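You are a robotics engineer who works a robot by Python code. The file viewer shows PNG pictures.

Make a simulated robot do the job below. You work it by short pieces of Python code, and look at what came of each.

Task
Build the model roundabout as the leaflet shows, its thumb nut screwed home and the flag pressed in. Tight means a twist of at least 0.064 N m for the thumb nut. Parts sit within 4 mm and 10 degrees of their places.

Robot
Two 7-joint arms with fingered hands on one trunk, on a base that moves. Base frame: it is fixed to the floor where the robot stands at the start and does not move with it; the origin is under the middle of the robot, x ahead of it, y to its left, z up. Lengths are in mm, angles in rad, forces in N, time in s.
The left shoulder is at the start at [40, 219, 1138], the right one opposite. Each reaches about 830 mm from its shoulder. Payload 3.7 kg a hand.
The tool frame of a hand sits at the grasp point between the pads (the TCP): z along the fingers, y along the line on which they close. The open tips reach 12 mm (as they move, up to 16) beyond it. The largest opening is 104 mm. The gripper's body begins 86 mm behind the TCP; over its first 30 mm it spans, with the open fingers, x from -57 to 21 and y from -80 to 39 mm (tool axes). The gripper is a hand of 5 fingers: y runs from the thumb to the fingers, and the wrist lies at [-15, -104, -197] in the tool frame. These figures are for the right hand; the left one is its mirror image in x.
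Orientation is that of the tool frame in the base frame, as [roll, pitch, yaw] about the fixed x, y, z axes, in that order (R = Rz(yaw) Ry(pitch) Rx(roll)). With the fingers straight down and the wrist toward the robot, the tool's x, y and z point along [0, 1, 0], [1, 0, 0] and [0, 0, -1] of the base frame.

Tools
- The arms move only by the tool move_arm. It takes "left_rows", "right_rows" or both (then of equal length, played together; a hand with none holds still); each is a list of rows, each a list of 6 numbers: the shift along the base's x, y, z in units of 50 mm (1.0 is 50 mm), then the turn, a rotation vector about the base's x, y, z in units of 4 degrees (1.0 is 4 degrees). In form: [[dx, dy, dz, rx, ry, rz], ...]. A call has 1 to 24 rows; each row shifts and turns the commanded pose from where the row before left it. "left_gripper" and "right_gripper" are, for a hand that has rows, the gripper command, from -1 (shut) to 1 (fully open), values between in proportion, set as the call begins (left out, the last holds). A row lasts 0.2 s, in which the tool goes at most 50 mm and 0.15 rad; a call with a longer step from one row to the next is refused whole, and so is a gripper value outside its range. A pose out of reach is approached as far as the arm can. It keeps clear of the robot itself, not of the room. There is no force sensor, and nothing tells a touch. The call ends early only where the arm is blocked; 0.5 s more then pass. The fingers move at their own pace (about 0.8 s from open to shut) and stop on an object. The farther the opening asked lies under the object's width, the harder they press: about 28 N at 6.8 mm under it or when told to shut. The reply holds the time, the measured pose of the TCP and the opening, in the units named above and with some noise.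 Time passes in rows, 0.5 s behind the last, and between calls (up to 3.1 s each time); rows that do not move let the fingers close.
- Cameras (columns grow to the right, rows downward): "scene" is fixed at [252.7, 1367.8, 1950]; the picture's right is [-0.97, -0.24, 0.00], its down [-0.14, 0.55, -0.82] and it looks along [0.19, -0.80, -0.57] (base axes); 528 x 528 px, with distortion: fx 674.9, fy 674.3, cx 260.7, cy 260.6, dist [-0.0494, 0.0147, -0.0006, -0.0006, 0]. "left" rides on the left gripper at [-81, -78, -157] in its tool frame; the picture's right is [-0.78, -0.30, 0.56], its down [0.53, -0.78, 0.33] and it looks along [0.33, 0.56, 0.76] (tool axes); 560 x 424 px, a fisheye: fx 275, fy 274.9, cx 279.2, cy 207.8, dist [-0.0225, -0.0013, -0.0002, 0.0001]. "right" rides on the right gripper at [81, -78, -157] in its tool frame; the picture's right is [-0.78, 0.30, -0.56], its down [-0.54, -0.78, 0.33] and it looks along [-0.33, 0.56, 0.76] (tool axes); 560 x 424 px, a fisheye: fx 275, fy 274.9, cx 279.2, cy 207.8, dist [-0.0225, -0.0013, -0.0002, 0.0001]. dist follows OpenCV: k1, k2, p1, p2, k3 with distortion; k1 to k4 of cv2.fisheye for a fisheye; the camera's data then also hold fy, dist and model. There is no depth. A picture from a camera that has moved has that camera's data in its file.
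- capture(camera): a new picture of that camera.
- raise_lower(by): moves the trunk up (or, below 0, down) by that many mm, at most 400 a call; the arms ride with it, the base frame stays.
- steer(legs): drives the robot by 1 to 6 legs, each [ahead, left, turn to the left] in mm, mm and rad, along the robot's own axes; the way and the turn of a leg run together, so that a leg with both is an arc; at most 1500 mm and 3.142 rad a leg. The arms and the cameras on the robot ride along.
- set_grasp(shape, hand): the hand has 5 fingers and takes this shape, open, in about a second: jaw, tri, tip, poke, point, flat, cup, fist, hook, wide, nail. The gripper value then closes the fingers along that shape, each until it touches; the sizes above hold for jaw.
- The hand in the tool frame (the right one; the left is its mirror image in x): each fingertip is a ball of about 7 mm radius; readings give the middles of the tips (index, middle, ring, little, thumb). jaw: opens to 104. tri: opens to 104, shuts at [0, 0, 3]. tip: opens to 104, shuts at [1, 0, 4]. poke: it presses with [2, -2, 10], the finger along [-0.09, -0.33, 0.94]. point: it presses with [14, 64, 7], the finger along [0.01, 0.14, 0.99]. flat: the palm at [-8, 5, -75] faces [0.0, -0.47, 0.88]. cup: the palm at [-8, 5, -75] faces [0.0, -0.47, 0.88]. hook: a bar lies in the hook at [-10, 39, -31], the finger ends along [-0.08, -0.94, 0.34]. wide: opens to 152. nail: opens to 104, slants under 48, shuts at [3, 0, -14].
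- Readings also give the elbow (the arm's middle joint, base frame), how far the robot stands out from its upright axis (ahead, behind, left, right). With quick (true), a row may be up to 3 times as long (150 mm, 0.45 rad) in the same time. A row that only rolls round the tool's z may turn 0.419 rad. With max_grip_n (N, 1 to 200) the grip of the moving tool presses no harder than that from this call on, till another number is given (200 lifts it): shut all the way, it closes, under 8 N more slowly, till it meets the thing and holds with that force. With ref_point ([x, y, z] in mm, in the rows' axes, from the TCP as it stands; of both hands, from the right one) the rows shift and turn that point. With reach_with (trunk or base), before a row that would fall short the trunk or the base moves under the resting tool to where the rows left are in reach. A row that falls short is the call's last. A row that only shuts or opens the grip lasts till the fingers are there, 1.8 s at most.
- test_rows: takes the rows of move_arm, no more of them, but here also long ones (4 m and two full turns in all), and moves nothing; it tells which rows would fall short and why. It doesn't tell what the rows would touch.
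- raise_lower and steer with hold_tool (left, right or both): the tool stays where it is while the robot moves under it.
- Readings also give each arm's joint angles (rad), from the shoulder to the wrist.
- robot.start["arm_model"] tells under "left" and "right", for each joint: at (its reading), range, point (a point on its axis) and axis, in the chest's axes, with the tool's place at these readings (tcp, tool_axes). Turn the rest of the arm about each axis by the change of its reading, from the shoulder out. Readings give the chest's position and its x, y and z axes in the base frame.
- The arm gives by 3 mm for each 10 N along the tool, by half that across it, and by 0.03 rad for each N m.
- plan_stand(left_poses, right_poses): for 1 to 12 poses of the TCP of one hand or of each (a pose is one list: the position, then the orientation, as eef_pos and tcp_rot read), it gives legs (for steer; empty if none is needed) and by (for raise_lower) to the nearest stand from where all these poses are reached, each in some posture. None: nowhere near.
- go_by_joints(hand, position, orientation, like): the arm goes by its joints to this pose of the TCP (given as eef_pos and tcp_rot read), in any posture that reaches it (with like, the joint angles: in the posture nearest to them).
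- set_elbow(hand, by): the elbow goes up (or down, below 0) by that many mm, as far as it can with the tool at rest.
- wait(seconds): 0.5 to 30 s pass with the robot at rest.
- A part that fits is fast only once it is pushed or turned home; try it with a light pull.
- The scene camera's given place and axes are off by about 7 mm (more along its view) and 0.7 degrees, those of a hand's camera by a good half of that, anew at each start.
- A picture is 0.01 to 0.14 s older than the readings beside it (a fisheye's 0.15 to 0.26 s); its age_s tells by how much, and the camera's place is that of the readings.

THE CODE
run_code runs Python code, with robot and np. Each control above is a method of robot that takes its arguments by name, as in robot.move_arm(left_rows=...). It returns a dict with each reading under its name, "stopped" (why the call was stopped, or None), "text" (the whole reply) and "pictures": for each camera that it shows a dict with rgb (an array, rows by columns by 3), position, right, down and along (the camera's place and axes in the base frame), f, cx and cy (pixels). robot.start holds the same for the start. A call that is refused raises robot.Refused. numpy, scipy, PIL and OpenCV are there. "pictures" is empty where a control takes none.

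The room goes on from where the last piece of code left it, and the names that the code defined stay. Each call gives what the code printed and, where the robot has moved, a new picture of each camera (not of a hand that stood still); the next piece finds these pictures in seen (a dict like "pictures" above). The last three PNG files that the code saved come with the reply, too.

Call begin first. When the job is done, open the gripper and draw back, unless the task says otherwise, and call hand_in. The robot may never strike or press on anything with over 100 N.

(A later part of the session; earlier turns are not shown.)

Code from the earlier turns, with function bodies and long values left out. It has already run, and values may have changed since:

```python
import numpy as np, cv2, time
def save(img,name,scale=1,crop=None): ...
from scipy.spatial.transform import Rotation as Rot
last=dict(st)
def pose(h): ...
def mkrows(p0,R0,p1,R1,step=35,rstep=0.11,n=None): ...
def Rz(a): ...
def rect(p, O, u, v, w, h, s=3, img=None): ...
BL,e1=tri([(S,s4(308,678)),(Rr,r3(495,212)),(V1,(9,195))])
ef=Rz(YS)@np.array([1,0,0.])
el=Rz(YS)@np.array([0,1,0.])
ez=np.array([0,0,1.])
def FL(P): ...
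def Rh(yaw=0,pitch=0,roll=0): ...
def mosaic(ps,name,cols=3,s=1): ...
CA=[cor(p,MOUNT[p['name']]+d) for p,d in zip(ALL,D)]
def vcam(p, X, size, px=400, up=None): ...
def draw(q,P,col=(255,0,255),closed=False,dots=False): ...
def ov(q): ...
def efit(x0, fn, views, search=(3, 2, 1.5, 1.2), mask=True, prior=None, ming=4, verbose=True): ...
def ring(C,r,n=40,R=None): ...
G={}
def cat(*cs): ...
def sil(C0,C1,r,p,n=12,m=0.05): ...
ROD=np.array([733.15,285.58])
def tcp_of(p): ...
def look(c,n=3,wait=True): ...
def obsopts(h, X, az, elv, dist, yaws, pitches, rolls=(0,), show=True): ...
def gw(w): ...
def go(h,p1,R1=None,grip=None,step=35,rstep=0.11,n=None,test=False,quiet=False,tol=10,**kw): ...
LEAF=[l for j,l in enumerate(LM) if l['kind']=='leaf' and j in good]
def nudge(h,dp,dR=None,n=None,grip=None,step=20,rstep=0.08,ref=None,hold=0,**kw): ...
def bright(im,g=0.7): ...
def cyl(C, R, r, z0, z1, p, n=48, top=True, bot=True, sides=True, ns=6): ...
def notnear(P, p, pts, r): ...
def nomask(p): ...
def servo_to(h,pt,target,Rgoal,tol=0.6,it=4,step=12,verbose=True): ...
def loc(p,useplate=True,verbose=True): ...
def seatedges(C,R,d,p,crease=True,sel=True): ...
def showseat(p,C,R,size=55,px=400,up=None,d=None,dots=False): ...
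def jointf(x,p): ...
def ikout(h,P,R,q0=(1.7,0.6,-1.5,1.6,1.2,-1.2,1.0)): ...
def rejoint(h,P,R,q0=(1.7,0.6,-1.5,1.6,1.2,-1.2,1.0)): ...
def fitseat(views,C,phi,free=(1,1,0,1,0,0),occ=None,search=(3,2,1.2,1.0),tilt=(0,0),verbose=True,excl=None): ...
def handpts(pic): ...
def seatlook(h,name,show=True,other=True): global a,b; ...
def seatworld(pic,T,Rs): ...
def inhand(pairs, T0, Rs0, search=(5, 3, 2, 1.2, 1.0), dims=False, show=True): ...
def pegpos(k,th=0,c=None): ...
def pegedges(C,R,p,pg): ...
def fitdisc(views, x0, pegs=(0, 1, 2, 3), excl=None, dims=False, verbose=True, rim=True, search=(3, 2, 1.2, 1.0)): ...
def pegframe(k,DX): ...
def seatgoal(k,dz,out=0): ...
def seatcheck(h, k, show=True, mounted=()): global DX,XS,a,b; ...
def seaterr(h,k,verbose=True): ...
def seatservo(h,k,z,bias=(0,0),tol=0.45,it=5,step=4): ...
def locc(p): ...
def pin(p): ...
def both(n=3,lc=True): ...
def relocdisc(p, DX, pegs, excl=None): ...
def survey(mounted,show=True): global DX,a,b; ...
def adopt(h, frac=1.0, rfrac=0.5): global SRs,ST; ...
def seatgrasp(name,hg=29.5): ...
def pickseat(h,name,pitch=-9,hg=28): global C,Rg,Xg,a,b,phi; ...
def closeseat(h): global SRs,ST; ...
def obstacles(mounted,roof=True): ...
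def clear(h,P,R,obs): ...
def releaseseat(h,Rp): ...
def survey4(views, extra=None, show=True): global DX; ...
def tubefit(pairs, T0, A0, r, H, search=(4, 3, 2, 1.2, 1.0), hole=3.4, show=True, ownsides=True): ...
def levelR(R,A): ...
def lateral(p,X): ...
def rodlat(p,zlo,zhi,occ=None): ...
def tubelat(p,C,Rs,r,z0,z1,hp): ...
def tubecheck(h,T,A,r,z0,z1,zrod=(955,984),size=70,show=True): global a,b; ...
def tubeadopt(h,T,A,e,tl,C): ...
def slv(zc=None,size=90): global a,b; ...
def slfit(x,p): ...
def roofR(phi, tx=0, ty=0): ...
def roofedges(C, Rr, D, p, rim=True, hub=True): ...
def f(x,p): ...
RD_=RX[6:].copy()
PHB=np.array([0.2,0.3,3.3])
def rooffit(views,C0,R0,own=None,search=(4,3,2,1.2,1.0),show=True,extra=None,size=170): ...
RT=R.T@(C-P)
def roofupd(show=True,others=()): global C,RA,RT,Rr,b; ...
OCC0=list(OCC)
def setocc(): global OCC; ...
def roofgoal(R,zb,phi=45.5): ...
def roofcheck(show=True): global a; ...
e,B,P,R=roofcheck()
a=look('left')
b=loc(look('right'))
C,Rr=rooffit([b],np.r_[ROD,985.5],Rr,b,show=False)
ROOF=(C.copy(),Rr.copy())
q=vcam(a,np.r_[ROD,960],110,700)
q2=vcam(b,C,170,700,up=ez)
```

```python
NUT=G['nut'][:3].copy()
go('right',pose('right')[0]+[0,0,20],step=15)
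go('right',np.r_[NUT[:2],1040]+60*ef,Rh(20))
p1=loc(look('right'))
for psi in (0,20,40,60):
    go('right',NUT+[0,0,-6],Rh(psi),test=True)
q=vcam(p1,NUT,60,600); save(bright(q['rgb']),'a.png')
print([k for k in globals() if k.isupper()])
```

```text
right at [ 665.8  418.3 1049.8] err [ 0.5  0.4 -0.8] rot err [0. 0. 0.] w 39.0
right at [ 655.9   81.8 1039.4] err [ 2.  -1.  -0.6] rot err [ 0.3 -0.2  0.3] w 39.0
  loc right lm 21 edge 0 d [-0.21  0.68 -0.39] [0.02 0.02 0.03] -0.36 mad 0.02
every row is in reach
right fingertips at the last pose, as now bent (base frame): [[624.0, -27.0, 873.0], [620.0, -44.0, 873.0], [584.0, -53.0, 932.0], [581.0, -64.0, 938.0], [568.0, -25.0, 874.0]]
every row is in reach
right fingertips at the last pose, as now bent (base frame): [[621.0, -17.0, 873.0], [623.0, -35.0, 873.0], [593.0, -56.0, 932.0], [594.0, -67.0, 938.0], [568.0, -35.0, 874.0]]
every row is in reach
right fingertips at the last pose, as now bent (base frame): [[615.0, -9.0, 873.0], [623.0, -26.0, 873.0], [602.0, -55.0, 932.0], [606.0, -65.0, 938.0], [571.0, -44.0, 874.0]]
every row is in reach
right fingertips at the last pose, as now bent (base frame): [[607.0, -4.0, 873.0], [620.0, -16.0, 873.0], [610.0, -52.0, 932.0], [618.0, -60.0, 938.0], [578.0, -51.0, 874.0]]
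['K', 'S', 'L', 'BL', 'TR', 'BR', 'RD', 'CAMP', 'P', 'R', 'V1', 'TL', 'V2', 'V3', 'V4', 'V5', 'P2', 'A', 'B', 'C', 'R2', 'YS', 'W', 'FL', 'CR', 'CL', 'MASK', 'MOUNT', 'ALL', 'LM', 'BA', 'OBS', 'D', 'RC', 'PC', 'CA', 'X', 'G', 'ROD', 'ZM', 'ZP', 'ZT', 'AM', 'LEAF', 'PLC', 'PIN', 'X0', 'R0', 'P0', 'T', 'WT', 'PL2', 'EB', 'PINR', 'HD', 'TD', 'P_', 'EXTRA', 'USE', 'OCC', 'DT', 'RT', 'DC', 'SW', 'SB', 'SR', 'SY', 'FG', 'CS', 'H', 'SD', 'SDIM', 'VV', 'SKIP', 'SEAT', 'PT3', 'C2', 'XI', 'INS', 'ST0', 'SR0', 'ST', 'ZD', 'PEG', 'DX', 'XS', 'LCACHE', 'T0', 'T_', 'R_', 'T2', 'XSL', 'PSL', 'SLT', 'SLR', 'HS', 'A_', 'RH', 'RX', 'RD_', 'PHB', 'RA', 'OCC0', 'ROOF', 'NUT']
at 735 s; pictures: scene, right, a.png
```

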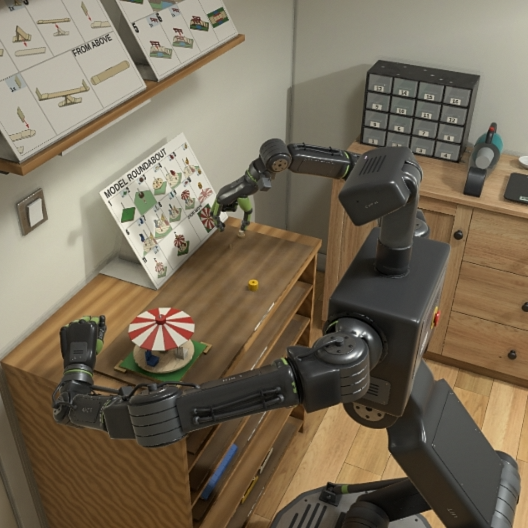

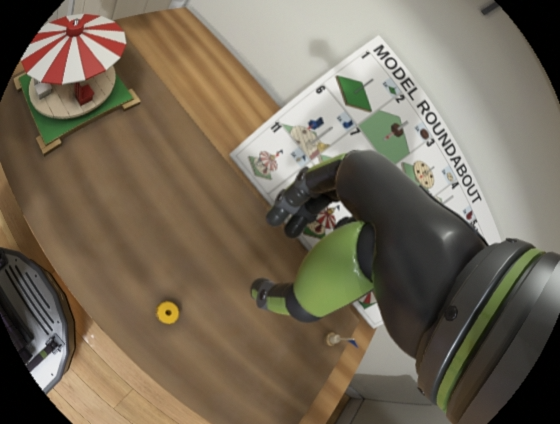

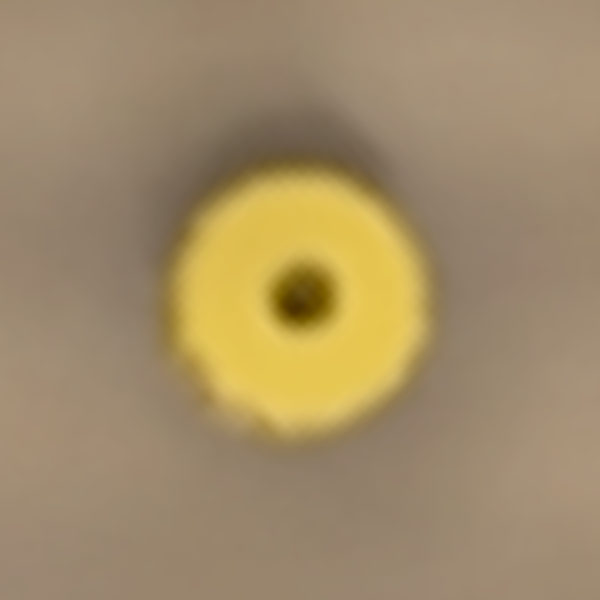

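```python
go('right',NUT+[0,0,35],Rh(35))
p2=loc(look('right',5))
q=vcam(p2,NUT-[0,0,8],50,600); save(bright(q['rgb']),'a.png')
print(len(CA), [ (c['name'],FL(c['position']).round()) for c in CA]); print(BL,LEAF[0].keys(), LEAF[0]['u'],LEAF[0]['v'])
```

```text
right at [589.9  81.9 918.6] err [-3.8  0.3  1.3] rot err [-0.5 -0.1 -0.3] w 39.0
  loc right lm 37 edge 43 d [-0.05 -0.61  0.59] [ 0.09 -0.   -0.08] -0.41 mad 0.04
21 [('right', array([ 561.,  138., 1217.])), ('right', array([ 639.,  215., 1168.])), ('right', array([ 609.,  322., 1150.])), ('right', array([ 571.,  180., 1166.])), ('right', array([ 588.,  233., 1220.])), ('right', array([ 492.,  152., 1145.])), ('right', array([ 494.,  -26., 1163.])), ('right', array([ 618.,   -4., 1170.])), ('right', array([ 598.,   63., 1117.])), ('right', array([ 459.,   85., 1140.])), ('left', array([ 558.,  350., 1229.])), ('left', array([ 582.,  265., 1208.])), ('left', array([ 577.,  237., 1195.])), ('left', array([ 514.,  235., 1161.])), ('left', array([ 559.,  103., 1153.])), ('left', array([ 565.,  406., 1201.])), ('left', array([ 458.,  262., 1137.])), ('left', array([ 657.,  426., 1216.])), ('left', array([ 579.,  552., 1204.])), ('left', array([ 530.,  346., 1182.])), ('left', array([ 418.,  446., 1138.]))]
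[859.55  35.34 850.47] dict_keys(['X', 'u', 'v', 'half', 'kind']) [-0.19 -0.98  0.  ] [-0.48  0.09 -0.87]
at 737 s; pictures: scene, right, a.png
```

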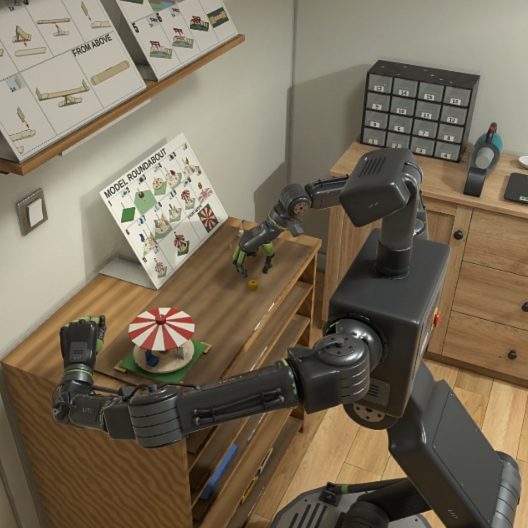

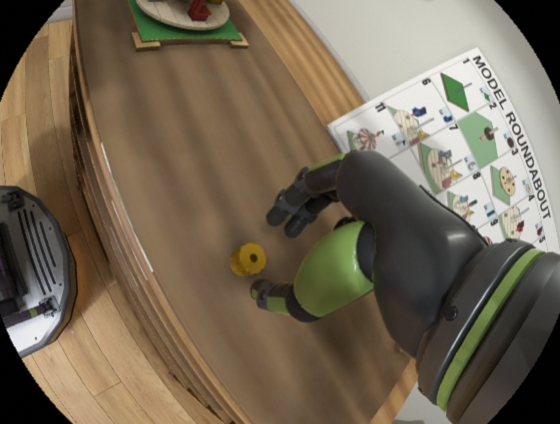

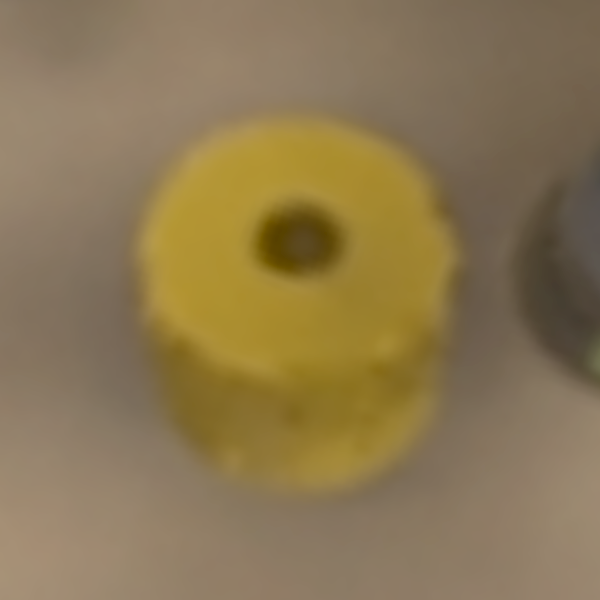

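```python
u_,v_=LEAF[0]['u'],LEAF[0]['v']
Xs=np.array([l['X'] for l in LEAF]); print(((Xs-BL)@u_).min(),((Xs-BL)@u_).max(),((Xs-BL)@v_).min(),((Xs-BL)@v_).max())
best=[]
for i,c in enumerate(CA[:10]):
    im=rect(c,BL-v_*190+u_*(-5),u_,v_,400,195,1.2); best.append(im)
mosaic(best,'a.png',3)
```

```text
33.10171837731516 381.2245041135383 -271.5268432251494 -22.213086083761866
at 737 s; pictures: a.png
```

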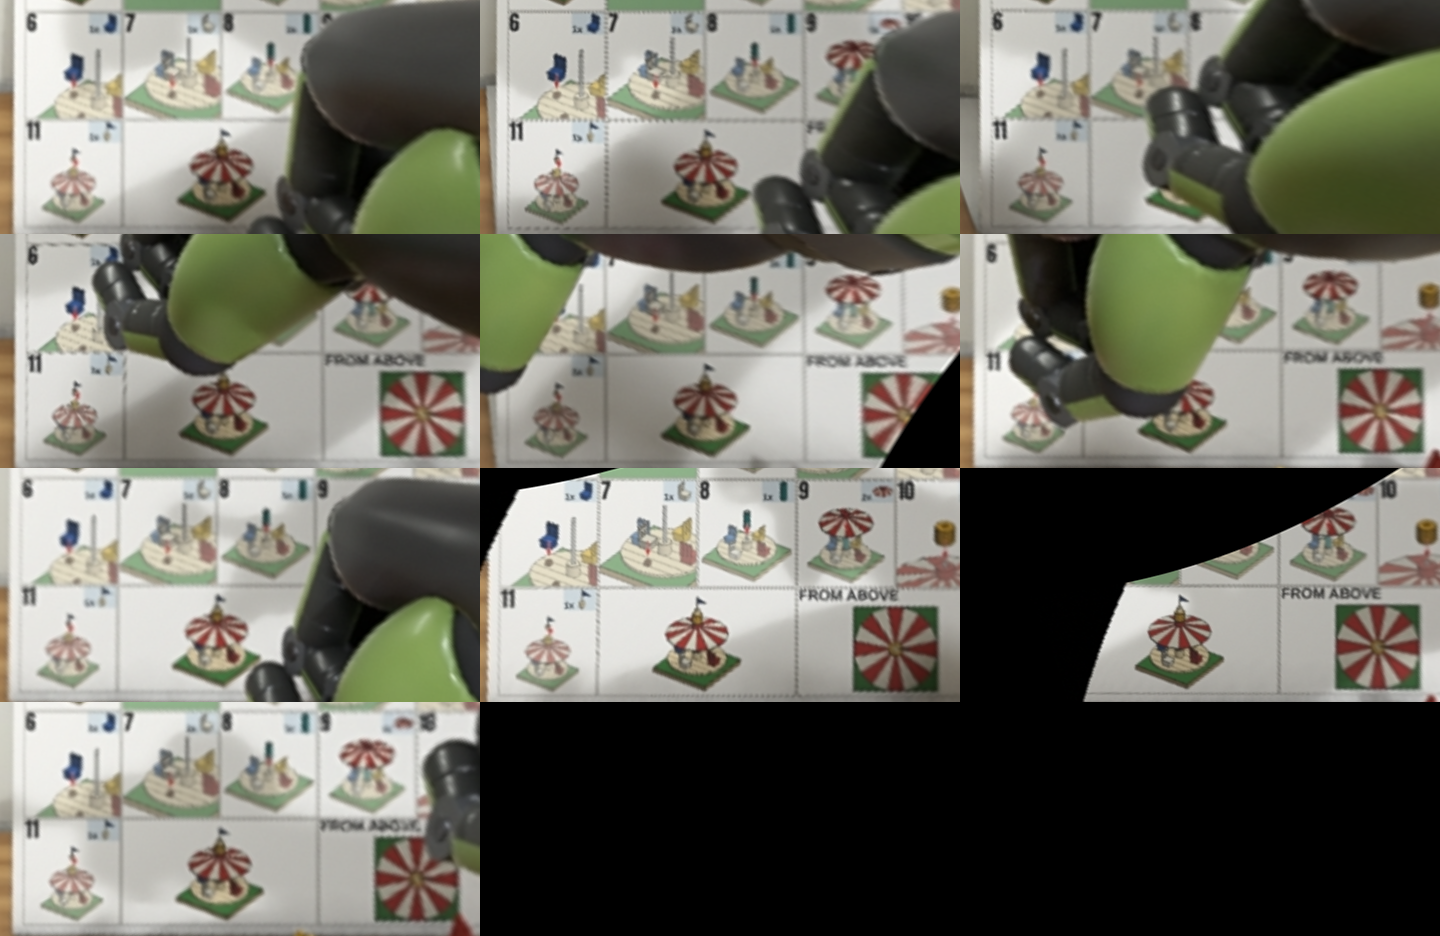

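```python
c=CA[7]
i1=rect(c,BL-v_*185+u_*340,u_,v_,90,92,7); i2=rect(c,BL-v_*92+u_*115,u_,v_,90,92,7); i3=rect(CA[8],BL-v_*92+u_*295,u_,v_,90,92,7)
mosaic([bright(i1),bright(i2),bright(i3)],'a.png',3)
```

```text
at 737 s; pictures: a.png
```

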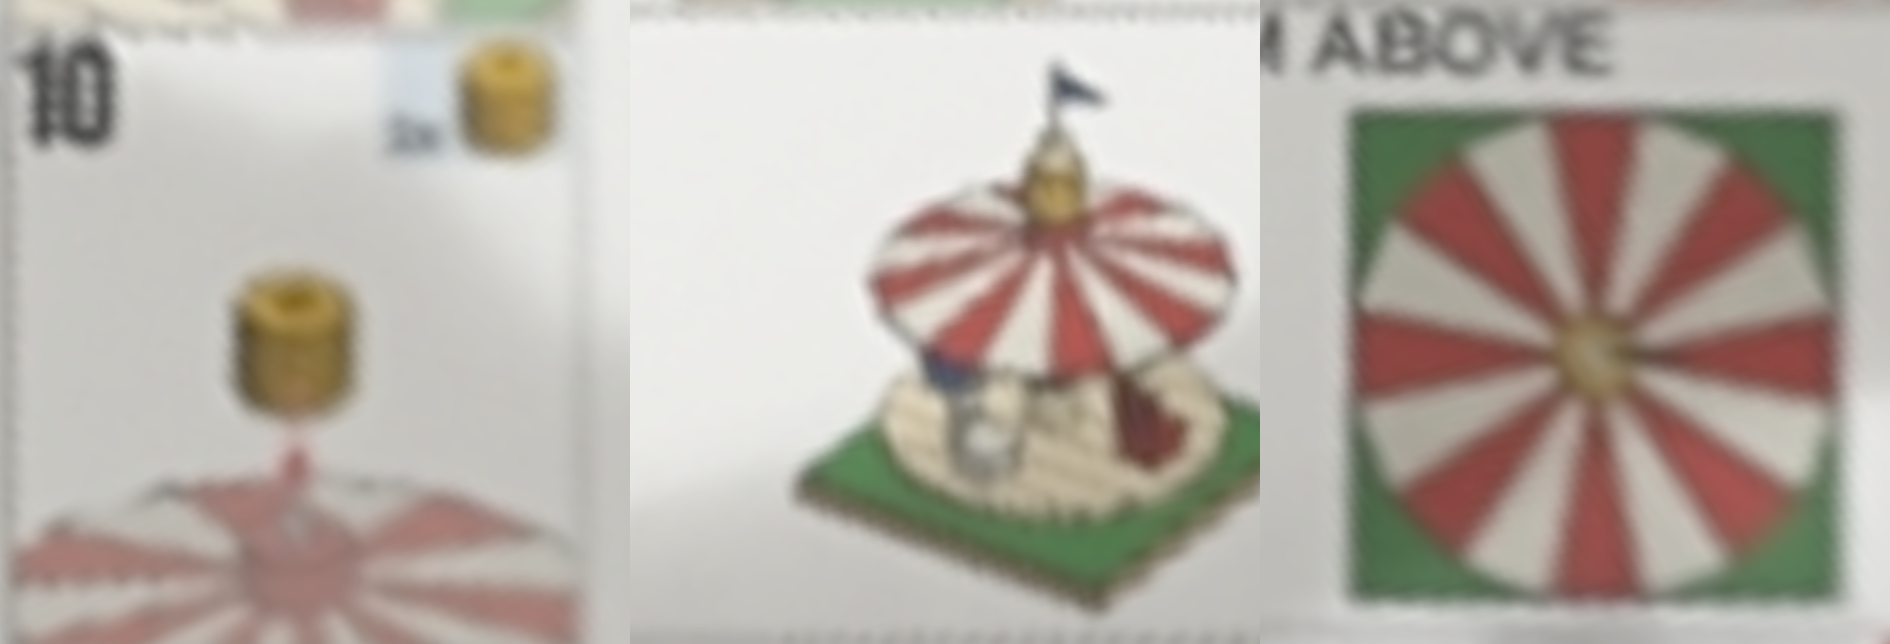

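```python
def f(x,p):
    P,T,s=cyl(x[:3],np.eye(3),x[3],-x[5],-0.4,p,40)
    P2,T2,E=ring(x[:3],x[4],20)
    return cat((P,T,s),(P2,T2,np.ones(20,bool)))
x=efit(np.r_[NUT,12.4,3.1,21.5],f,[p1,p2],prior=[3,3,1,1,1,1]); print(FL(x[:3]),x[3:],FL(NUT))
NUT=np.r_[x[:2],882.3]
p=servo_to('right',PHB,NUT+[0,0,12],Rh(35),tol=0.8,it=3)
p=servo_to('right',PHB,NUT-[0,0,7.5],Rh(35),tol=0.6,step=5)
print(last['right_fingertips'])
q=vcam(p,NUT,70,600); save(bright(q['rgb']),'a.png')
```

```text
n [62, 67] mad 0.126
[593.68  82.47 883.9 ] [12.48  3.42 20.08] [593.71  82.36 882.29]
  servo err [  2.9    0.91 -21.14] 0.53
  servo err [ 0.79 -2.34 -1.03] 0.21
  servo err [-0.79  0.43  1.38] 0.24
  servo err [ -0.76   0.39 -17.99] 0.21
  servo err [ 0.89  0.78 -0.06] 0.29
  servo err [0.04 0.04 0.02] 0.27
[[9.0, 26.8, 3.8], [-8.4, 25.8, 3.7], [-25.3, -7.3, -54.6], [-36.2, -7.8, -60.7], [0.2, -27.4, 3.0]]
at 744 s; pictures: scene, right, a.png
```

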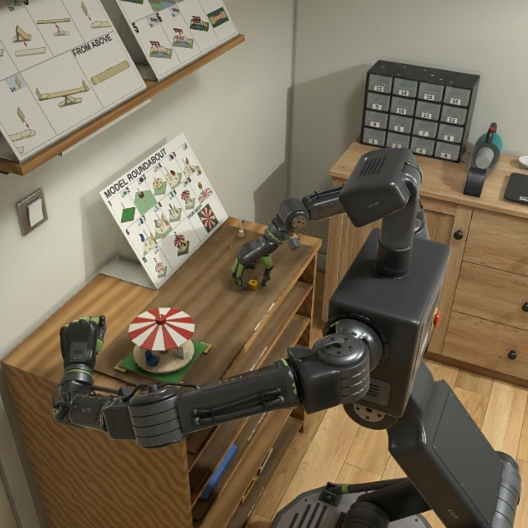

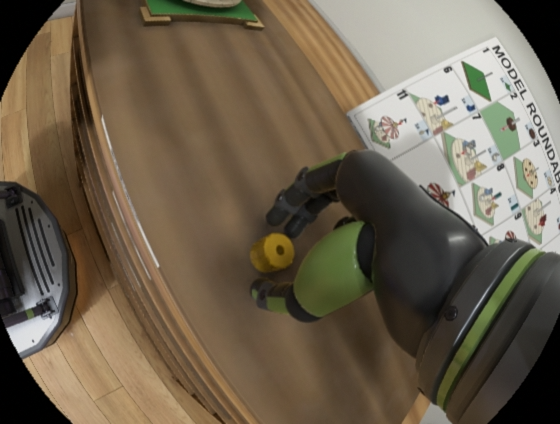

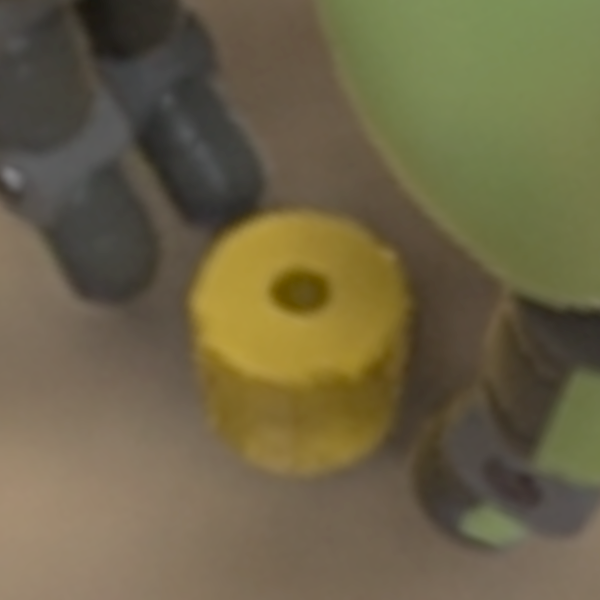

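```python
nudge('right',[0,0,0],n=5,grip=-1,max_grip_n=9)
print(last['right_fingertips'],last['right_grip_width'])
p3=loc(look('right'))
nudge('right',16*ez,step=4)
p4=loc(look('right')); print(last['right_fingertips'],last['right_grip_width'])
P3,R3=tcp_of(p3);P4,R4=tcp_of(p4)
mosaic([bright(vcam(p3,P3,70,600)['rgb']),bright(vcam(p4,P4,70,600)['rgb'])],'a.png',2)
```

```text
[[9.3, 14.3, 4.5], [-8.9, 12.8, 3.9], [-24.9, -6.5, -62.6], [-36.0, -8.6, -68.4], [0.0, -19.3, 2.9]] 15.7
  loc right lm 43 edge 31 d [ 0.45 -0.34 -0.19] [ 0.07  0.02 -0.04] -0.37 mad 0.03
  loc right lm 42 edge 35 d [0.05 0.43 0.42] [ 0.11 -0.01 -0.02] -0.37 mad 0.03
[[7.6, 14.1, 4.3], [-9.4, 13.5, 4.9], [-24.7, -3.6, -66.5], [-37.0, -5.3, -69.5], [0.0, -19.3, 2.9]] 15.8
at 748 s; pictures: scene, right, a.png
```

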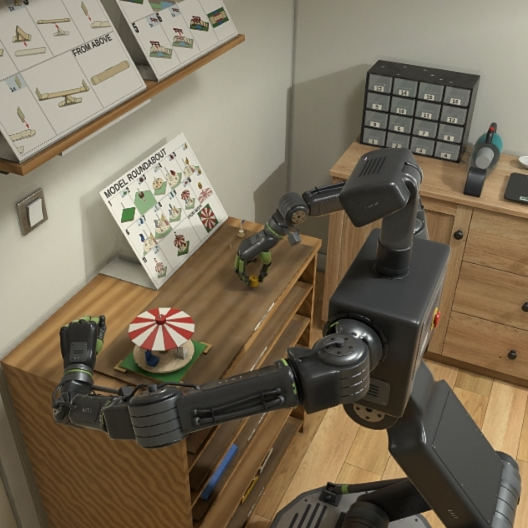

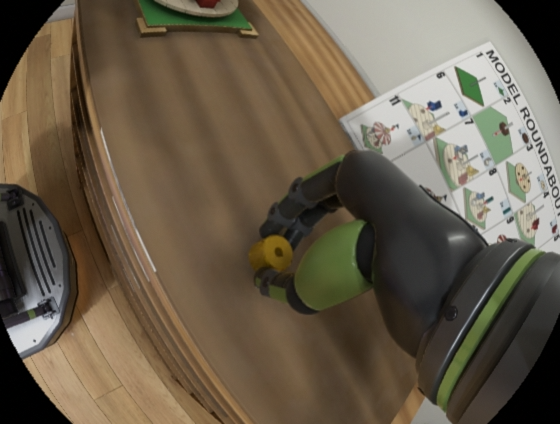

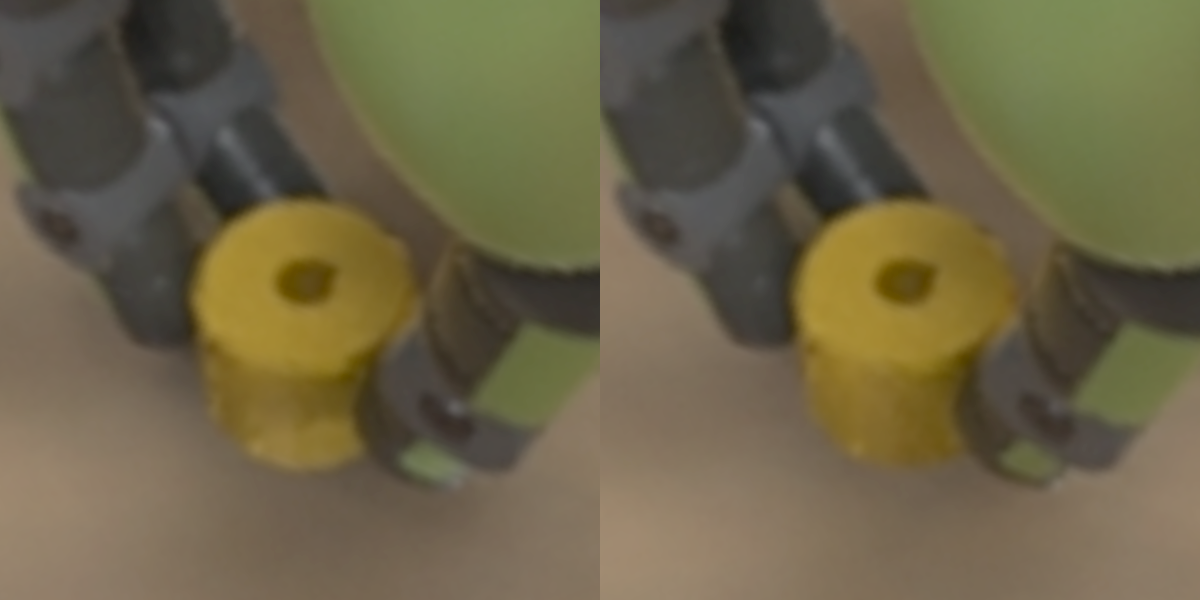

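```python
P,R=tcp_of(p4); NT=R3.T@(np.r_[NUT[:2],861.5]-P3); NA=R3.T@np.eye(3); print(NT)
o=obsopts('left',np.r_[ROD,995],100,1,185,[-62],[-62],(0,))
_,_,_,Pl,Rl=o[0]
go('left',Pl,Rl,step=15,rstep=0.06)
go('right',np.r_[pose('right')[0][:2],1050],step=25)
go('right',np.r_[ROD,1050],Rh(35),step=30)
go('right',np.r_[ROD,1008]-Rh(35)@NT,Rh(35),step=10)
a=look('left'); b=loc(look('right'))
P,R=tcp_of(b); B=P+R@NT; print(FL(B-np.r_[ROD,0]))
mosaic([bright(vcam(a,B,70,600)['rgb']),bright(vcam(b,B,70,600)['rgb'])],'a.png',2)
for psi in (140,130,120,110,100,-40,-50,-60,-70,-80):
    r_=robot.test_rows(right_rows=mkrows(*pose('right'),pose('right')[0],Rh(psi),30,0.11,None)); print(psi,r_['text'].split('\n')[0][:150])
```

```text
[ 0.03  0.28 16.73]
(-62, -62, 0) tcp [789. 486. 994.] px [452. 143.] free 99 zmin 954.0 dxy 112.0 jm 0.83 elbow [ 433.  775. 1089.]
left at [789.  482.2 994.4] err [-0.5 -3.5  0.5] rot err [ 0.1  0.1 -0.1] w 0.0
right at [ 594.5   80.2 1051.6] err [-1.3 -3.   1.6] rot err [ 0.  -0.1 -0. ] w 15.9
right at [ 665.8  423.2 1049.6] err [ 0.6  4.1 -0.4] rot err [-0.4  0.  -0.2] w 16.2
right at [ 665.9  417.2 1025.6] err [-0.1 -1.7  0.9] rot err [-0.   0.1 -0.3] w 16.0
  loc right lm 7 edge 34 d [-0.   -0.73 -1.18] [0.01 0.02 0.  ] -0.45 mad 0.05
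[  -0.25   -2.44 1007.03]
140 every row is in reach
130 every row is in reach
120 every row is in reach
110 every row is in reach
100 every row is in reach
-40 every row is in reach
-50 every row is in reach
-60 every row is in reach
-70 every row is in reach
-80 right hand would fall short: row 19 (row 19: the arm would meet the robot's body; short by 0.0 mm and 0.052 rad; the last pose is in reach with the tr
at 757 s; pictures: scene, right, left, a.png
```

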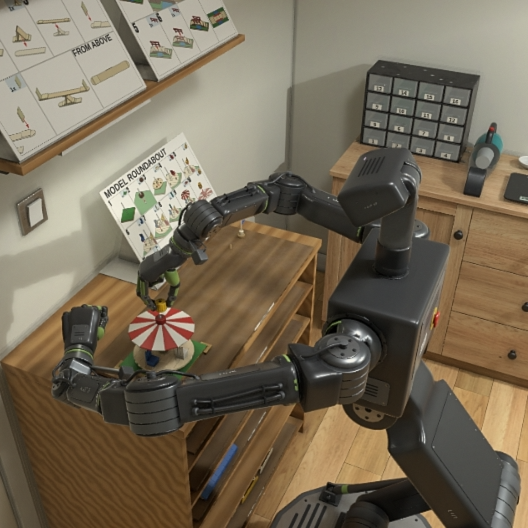

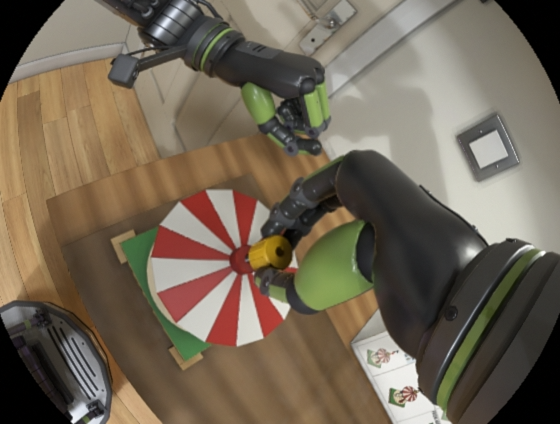

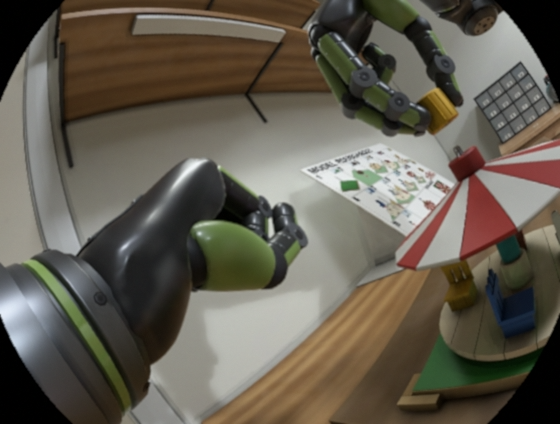

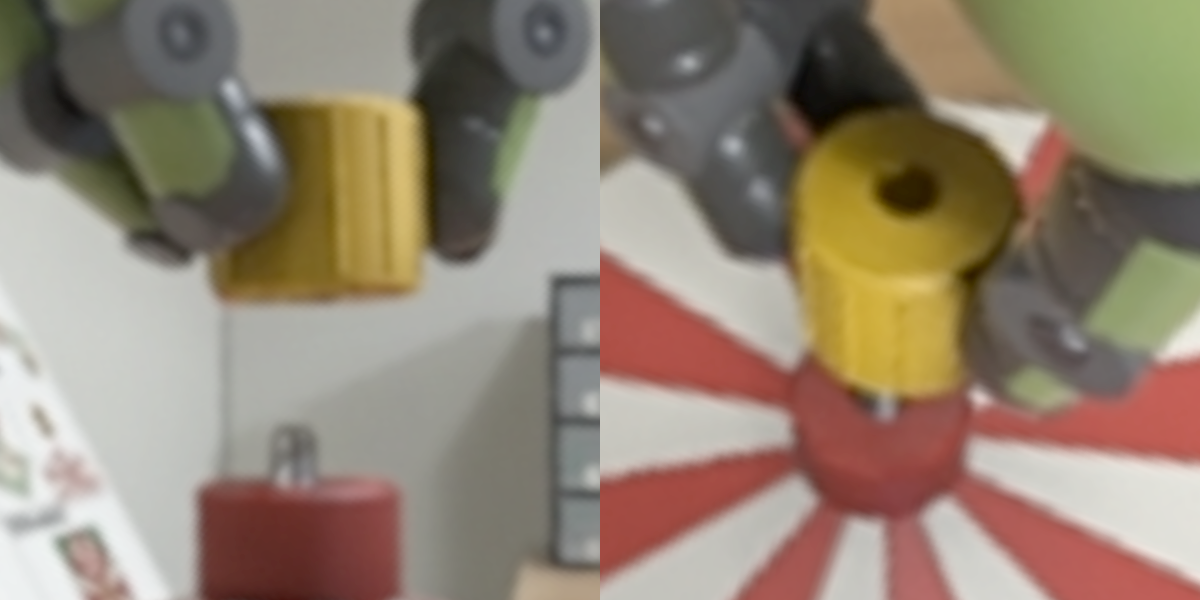

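```python
def yawof(R): 
    y=R[:,1]; return np.degrees(np.arctan2(y@el,y@ef))
def rloc(p,verbose=False):
    # camera shift implied by the roof (turn free)
    hp=handpts(p) if p['name']=='right' else []
    C0,R0=ROOF
    def f(x,p):
        P,T,s=roofedges(x[:3],Rot.from_rotvec(np.radians(x[3:6])).as_matrix()@R0,RD_,p,hub=False)
        s=s&notnear(P,p,[np.r_[ROD,z] for z in range(985,1040,5)],17)
        if len(hp): s=s&notnear(P,p,hp,9)
        return P,T,s
    x=efit(np.r_[C0,0,0,0],f,[p],search=(4,2.5,1.2,1.0),prior=[8]*3+[1.,1.,10],verbose=verbose)
    Rr=Rot.from_rotvec(np.radians(x[3:6])).as_matrix()@R0
    return x[:3]-C0,np.degrees([Rr[:,2]@ef,Rr[:,2]@el]),np.degrees(np.arctan2(Rr[:,0]@el,Rr[:,0]@ef))
def rep(tag=''):
    global a,b
    a=look('left',2); b=loc(look('right',2,False),verbose=False); P,R=tcp_of(b); Pr,Rr_=pose('right'); d,ln_,ph=rloc(b)
    print(tag,'psi %.1f'%yawof(R),'cam',FL(P+R@NT-np.r_[ROD,0]).round(1),'read',FL(Pr+Rr_@NT-np.r_[ROD,0]).round(1),'tilt',np.degrees([-R[:,2]@ef,-R[:,2]@el]).round(1),'| roof d',FL(d).round(1),ln_.round(1),ph.round(1),'elbow',FL(np.array(last['right_elbow'])).round())
    return a,b
def turn(dpsi,dp=(0,0,0),rstep=0.1,**kw):
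    P,R=pose('right')
    return nudge('right',dp,Rz(dpsi),rstep=rstep,**kw)
prs=[rep()]
for d in (28,28,29,-35,-35,-35,-35,-35):
    turn(d); prs.append(rep())
mosaic([bright(vcam(p[0],np.r_[ROD,1010],70,400)['rgb']) for p in prs],'a.png',5)
```

```text
psi 34.9 cam [  -0.3   -2.4 1007. ] read [   0.2   -1.8 1008.9] tilt [0.1 0. ] | roof d [-0.  0. -0.] [ 0.1 -0. ] 48.4 elbow [ 516.   65. 1162.]
 psi 62.8 cam [   0.3   -1.9 1008. ] read [   0.9   -0.9 1008. ] tilt [0.2 0. ] | roof d [-0.1  0.4  0.6] [0.1 0.2] 48.3 elbow [ 515.   57. 1148.]
 psi 91.1 cam [  -0.    -1.5 1007.7] read [   0.6   -1.3 1008. ] tilt [ 0.1 -0.1] | roof d [-0.2  0.9  0.1] [0.  0.3] 48.2 elbow [ 520.   82. 1131.]
 psi 119.9 cam [   0.5   -3.  1007.2] read [   0.9   -2.9 1007.5] tilt [0.1 0.3] | roof d [-0.4  0.9  0.3] [-0.1  0.3] 48.2 elbow [ 520.  144. 1142.]
 psi 85.0 cam [   0.1   -1.8 1008.3] read [   0.5   -1.1 1008.8] tilt [ 0.2 -0. ] | roof d [-0.1  0.6  0.3] [0.1 0.2] 48.3 elbow [ 520.   75. 1136.]
 psi 50.1 cam [   0.3   -1.6 1007.1] read [   1.    -0.3 1008.3] tilt [ 0.  -0.1] | roof d [ 0.1  0.1 -0.2] [0.  0.1] 48.3 elbow [ 515.   56. 1157.]
 psi 14.9 cam [   0.1   -1.9 1008.2] read [   0.7   -1.  1008.6] tilt [-0.1 -0. ] | roof d [-0.1  0.1  0.4] [-0.1  0.2] 48.3 elbow [ 517.   89. 1183.]
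 psi -20.2 cam [  -0.1   -2.6 1008.9] read [   0.1   -1.5 1009.1] tilt [-0.2  0.1] | roof d [-0.3 -0.3  0.7] [ 0.1 -0.1] 48.3 elbow [ 513.  149. 1200.]
 psi -55.0 cam [  -0.5   -2.8 1009.3] read [  -0.1   -1.6 1009.2] tilt [-0.1  0.2] | roof d [-0.9 -0.2  1.1] [-0.2 -0. ] 48.4 elbow [ 496.  212. 1215.]
at 775 s; pictures: scene, right, a.png
```

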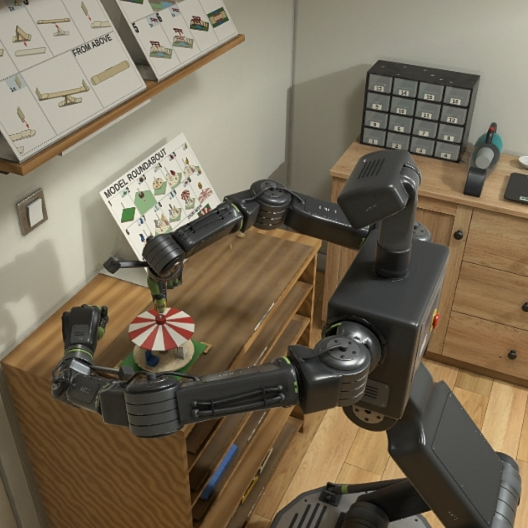

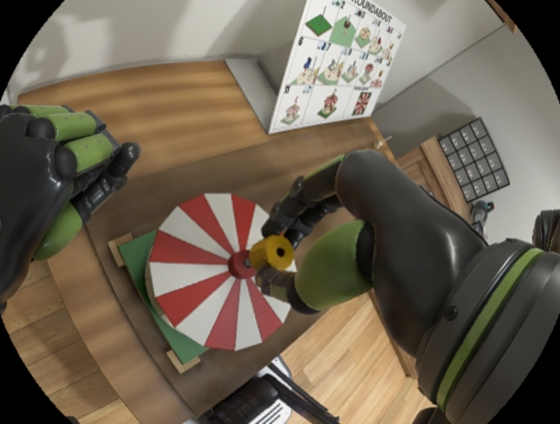

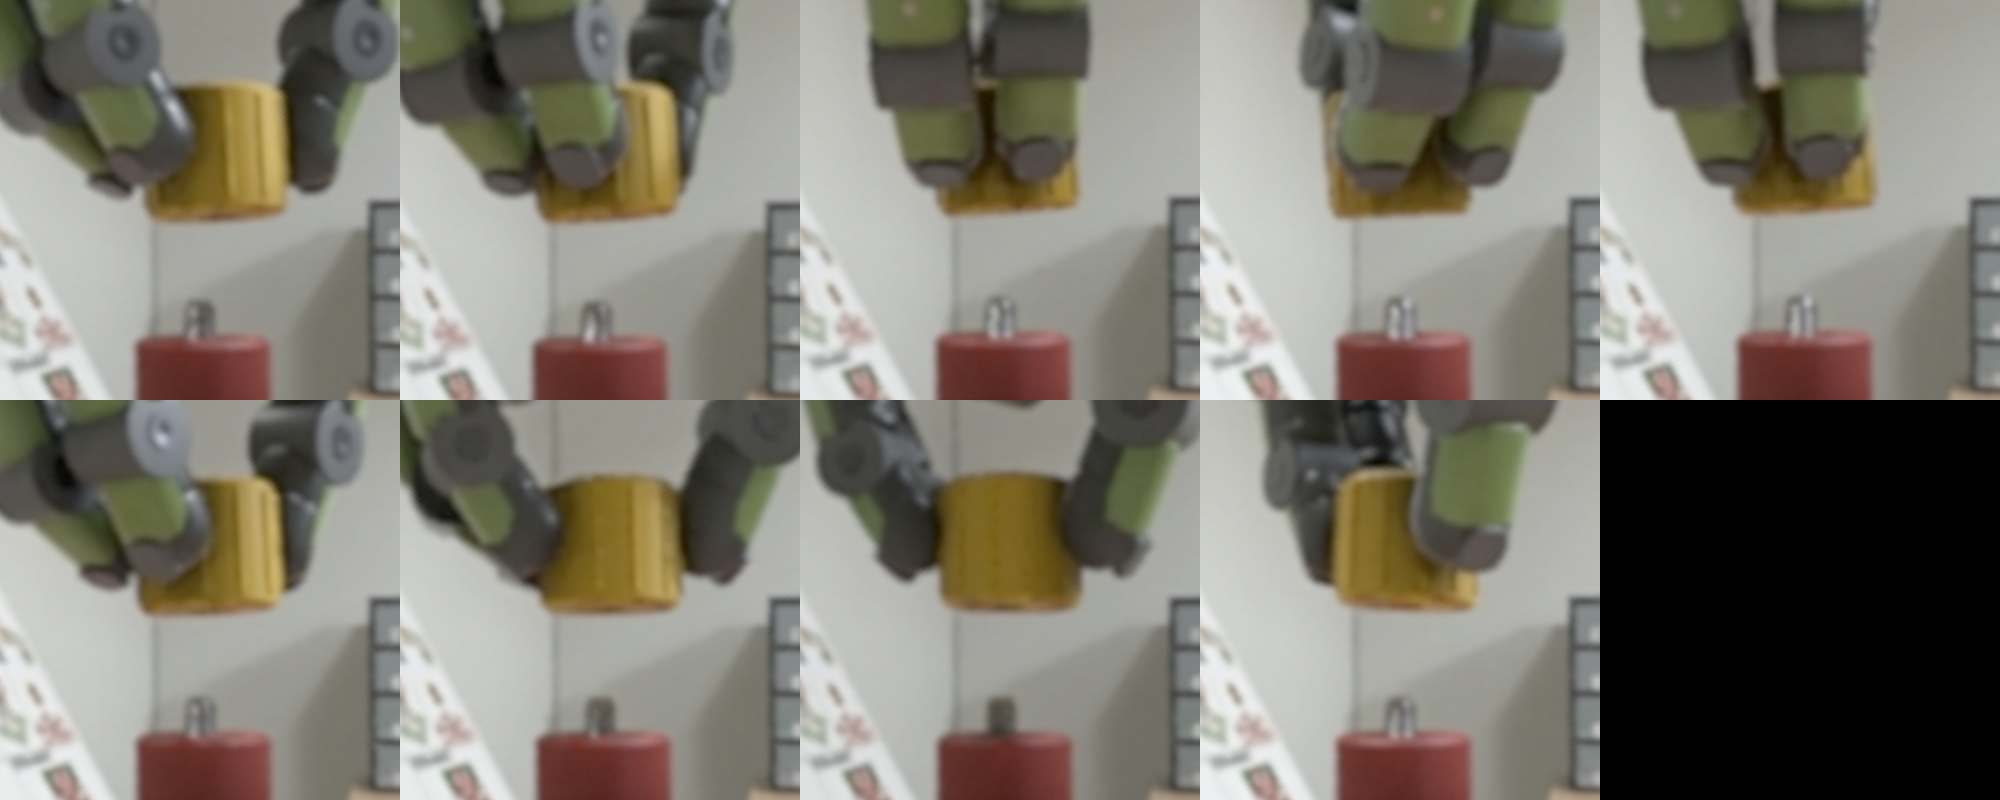

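```python
def hubfit(p,show=False):
    # where the hub top centre / rod tip appear in this (left) picture: lateral and vertical offsets from the nominal
    C0=np.r_[ROD,985.7]; u=lateral(p,C0)
    def f(x,p):
        c=C0+x[0]*u+x[1]*ez
        P1,T1,s1=sil(c-9.5*ez,c-1.8*ez,x[2],p,10,0.01)
        P2,T2,s2=roofedges(c+x[3]*np.cross(ez,u),Rz(x[4])@ROOF[1],RD_,p,hub=False)
        return cat((P1,T1,s1),(P2,T2,s2&notnear(P2,p,[np.r_[ROD,z] for z in range(985,1040,5)],22)))
    x=efit([0,0,11.7,0,0],f,[nomask(p)],search=(3,1.5,1.0),prior=[3,3,.3,2,5],verbose=False)
    if show:
        q=vcam(p,C0-10*ez,160,900); q['rgb']=bright(q['rgb']); P,T,s=f(x,p); draw(q,P[s],(0,255,255),dots=True); save(ov(q),'b.png')
    return x,u
def shifted(p,d):
    q=dict(p); q['position']=p['position']-d; return q
def lfix(p,show=False):
    x,u=hubfit(p,show); return shifted(p,x[0]*u+x[1]*ez+x[3]*np.cross(ez,u))
for pr in prs: print(hubfit(pr[0])[0])
hubfit(prs[-1][0],True)
def tipfit(p):
    C0=np.r_[ROD,985.7]; u=lateral(p,C0)
    def f(x,p):
        c=np.r_[ROD,0]+x[0]*u; P1,T1,s1=sil(c+987.5*ez,c+991*ez,x[1],p,8,0.01)
        P2=np.array([c+x[2]*ez+k*u for k in (-1,-.5,0,.5,1)]); return cat((P1,T1,s1),(P2,np.tile(u,(5,1)),np.ones(5,bool)))
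    return efit([0,2.7,993.2],f,[nomask(p)],search=(1.5,1.0),prior=[3,1,3],verbose=False)
for pr in prs: print('tip',tipfit(lfix(pr[0])))
```

```text
[ 0.5   0.02 11.6   0.97  0.09]
[-0.05 -0.22 11.59  0.93  0.04]
[ 0.56  0.58 11.59  0.78  0.09]
[ 0.61  0.52 11.6   0.81  0.07]
[ 0.76  0.72 11.57  1.15  0.06]
[ 0.63  0.97 11.59 -2.15  0.04]
[ 0.58  0.93 11.6  -2.24  0.03]
[ 0.8   0.91 11.58 -2.2   0.03]
[ 0.64  0.63 11.61  0.67  0.05]
tip [ -0.65   2.75 992.46]
tip [ -0.54   2.82 992.57]
tip [  0.07   2.32 992.75]
tip [  0.16   2.31 992.58]
tip [  0.13   2.31 992.44]
tip [ -0.6    2.75 992.27]
tip [ -0.58   2.56 993.2 ]
tip [ -0.56   2.43 993.2 ]
tip [ -0.52   2.8  992.52]
at 775 s; pictures: b.png
```

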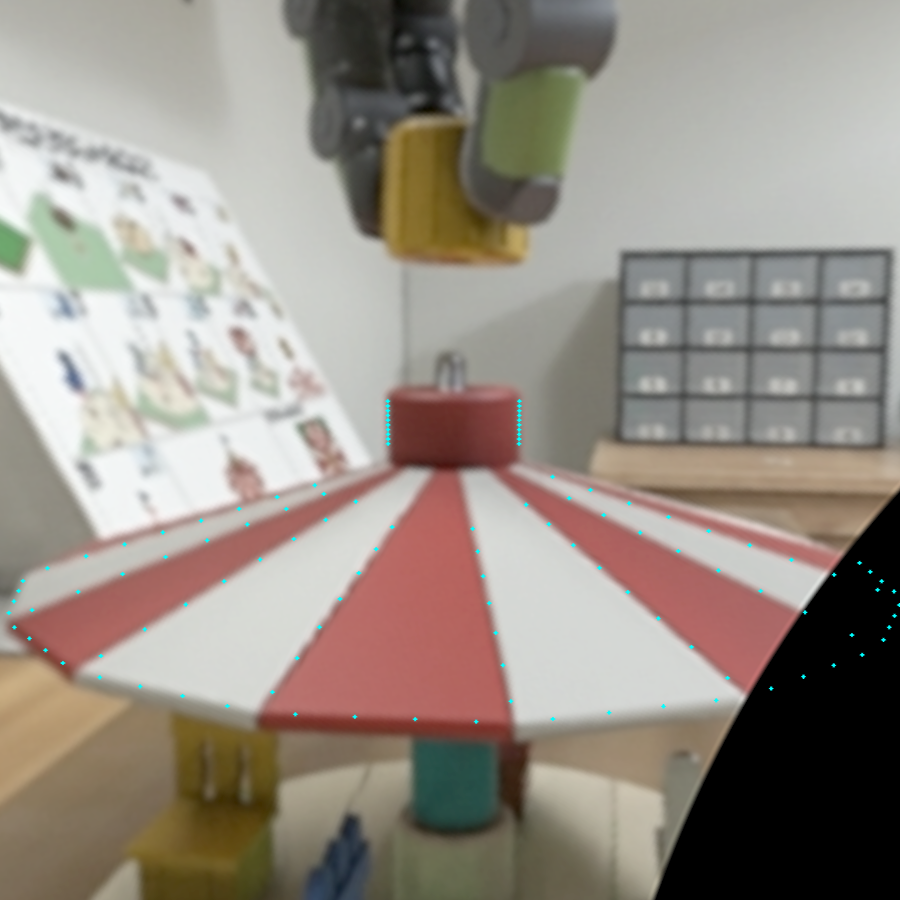

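```python
def hubfit(p,show=False):
    C0=np.r_[ROD,985.7]; u=lateral(p,C0)
    def f(x,p):
        c=C0+x[0]*u+x[1]*ez
        P1,T1,s1=sil(c-9.5*ez,c-1.8*ez,x[2],p,10,0.01)
        P2,T2,s2=roofedges(c,Rz(x[3])@ROOF[1],RD_,p,hub=False,rim=False)
        w=np.cross(ez,u); P3=np.array([c+k*u for k in (-9,-8,-7,-6,6,7,8,9)])
        return cat((P1,T1,s1),(P2,T2,s2&notnear(P2,p,[np.r_[ROD,z] for z in range(985,1040,5)],22)))
    x=efit([0,0,11.6,0],f,[nomask(p)],search=(3,1.5,1.0),prior=[3,3,.3,5],verbose=False)
    return x,u
def lfix(p):
    x,u=hubfit(p); return shifted(p,x[0]*u+x[1]*ez)
def rfix(p): return shifted(p,rloc(p)[0])
pairs=[(lfix(x_),rfix(y_)) for x_,y_ in prs]
for pr in pairs: print(tipfit(pr[0]).round(2),end=' ')
sel=[0,1,5,6,7,8]
NT,NA,xx=tubefit([pairs[i] for i in sel],np.array([0,-1.2,16.7]),np.diag([1,-1,-1.]),12.4,22,hole=3.3)
```

```text
[ -0.65   2.73 992.4 ] [ -0.55   2.8  992.5 ] [  0.06   2.32 992.69] [  0.14   2.3  992.57] [  0.11   2.29 992.42] [ -0.59   2.79 992.46] [ -0.59   2.6  992.35] [ -0.55   2.47 992.34] [ -0.51   2.78 992.46]   n [21, 17, 19, 26, 24, 17, 29] mad 0.114
T [ 0.53 -1.05 16.42] tilt [ 1.48 -3.42] r,H [12.36 20.72] off [-0.03 -0.02 -0.11  0.01 -0.   -0.45  0.48 -0.02 -0.01 -0.15  0.03  0.04 -0.01  0.02  0.07 -0.28  0.01  0.01]
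at 775 s; pictures: a.png
```

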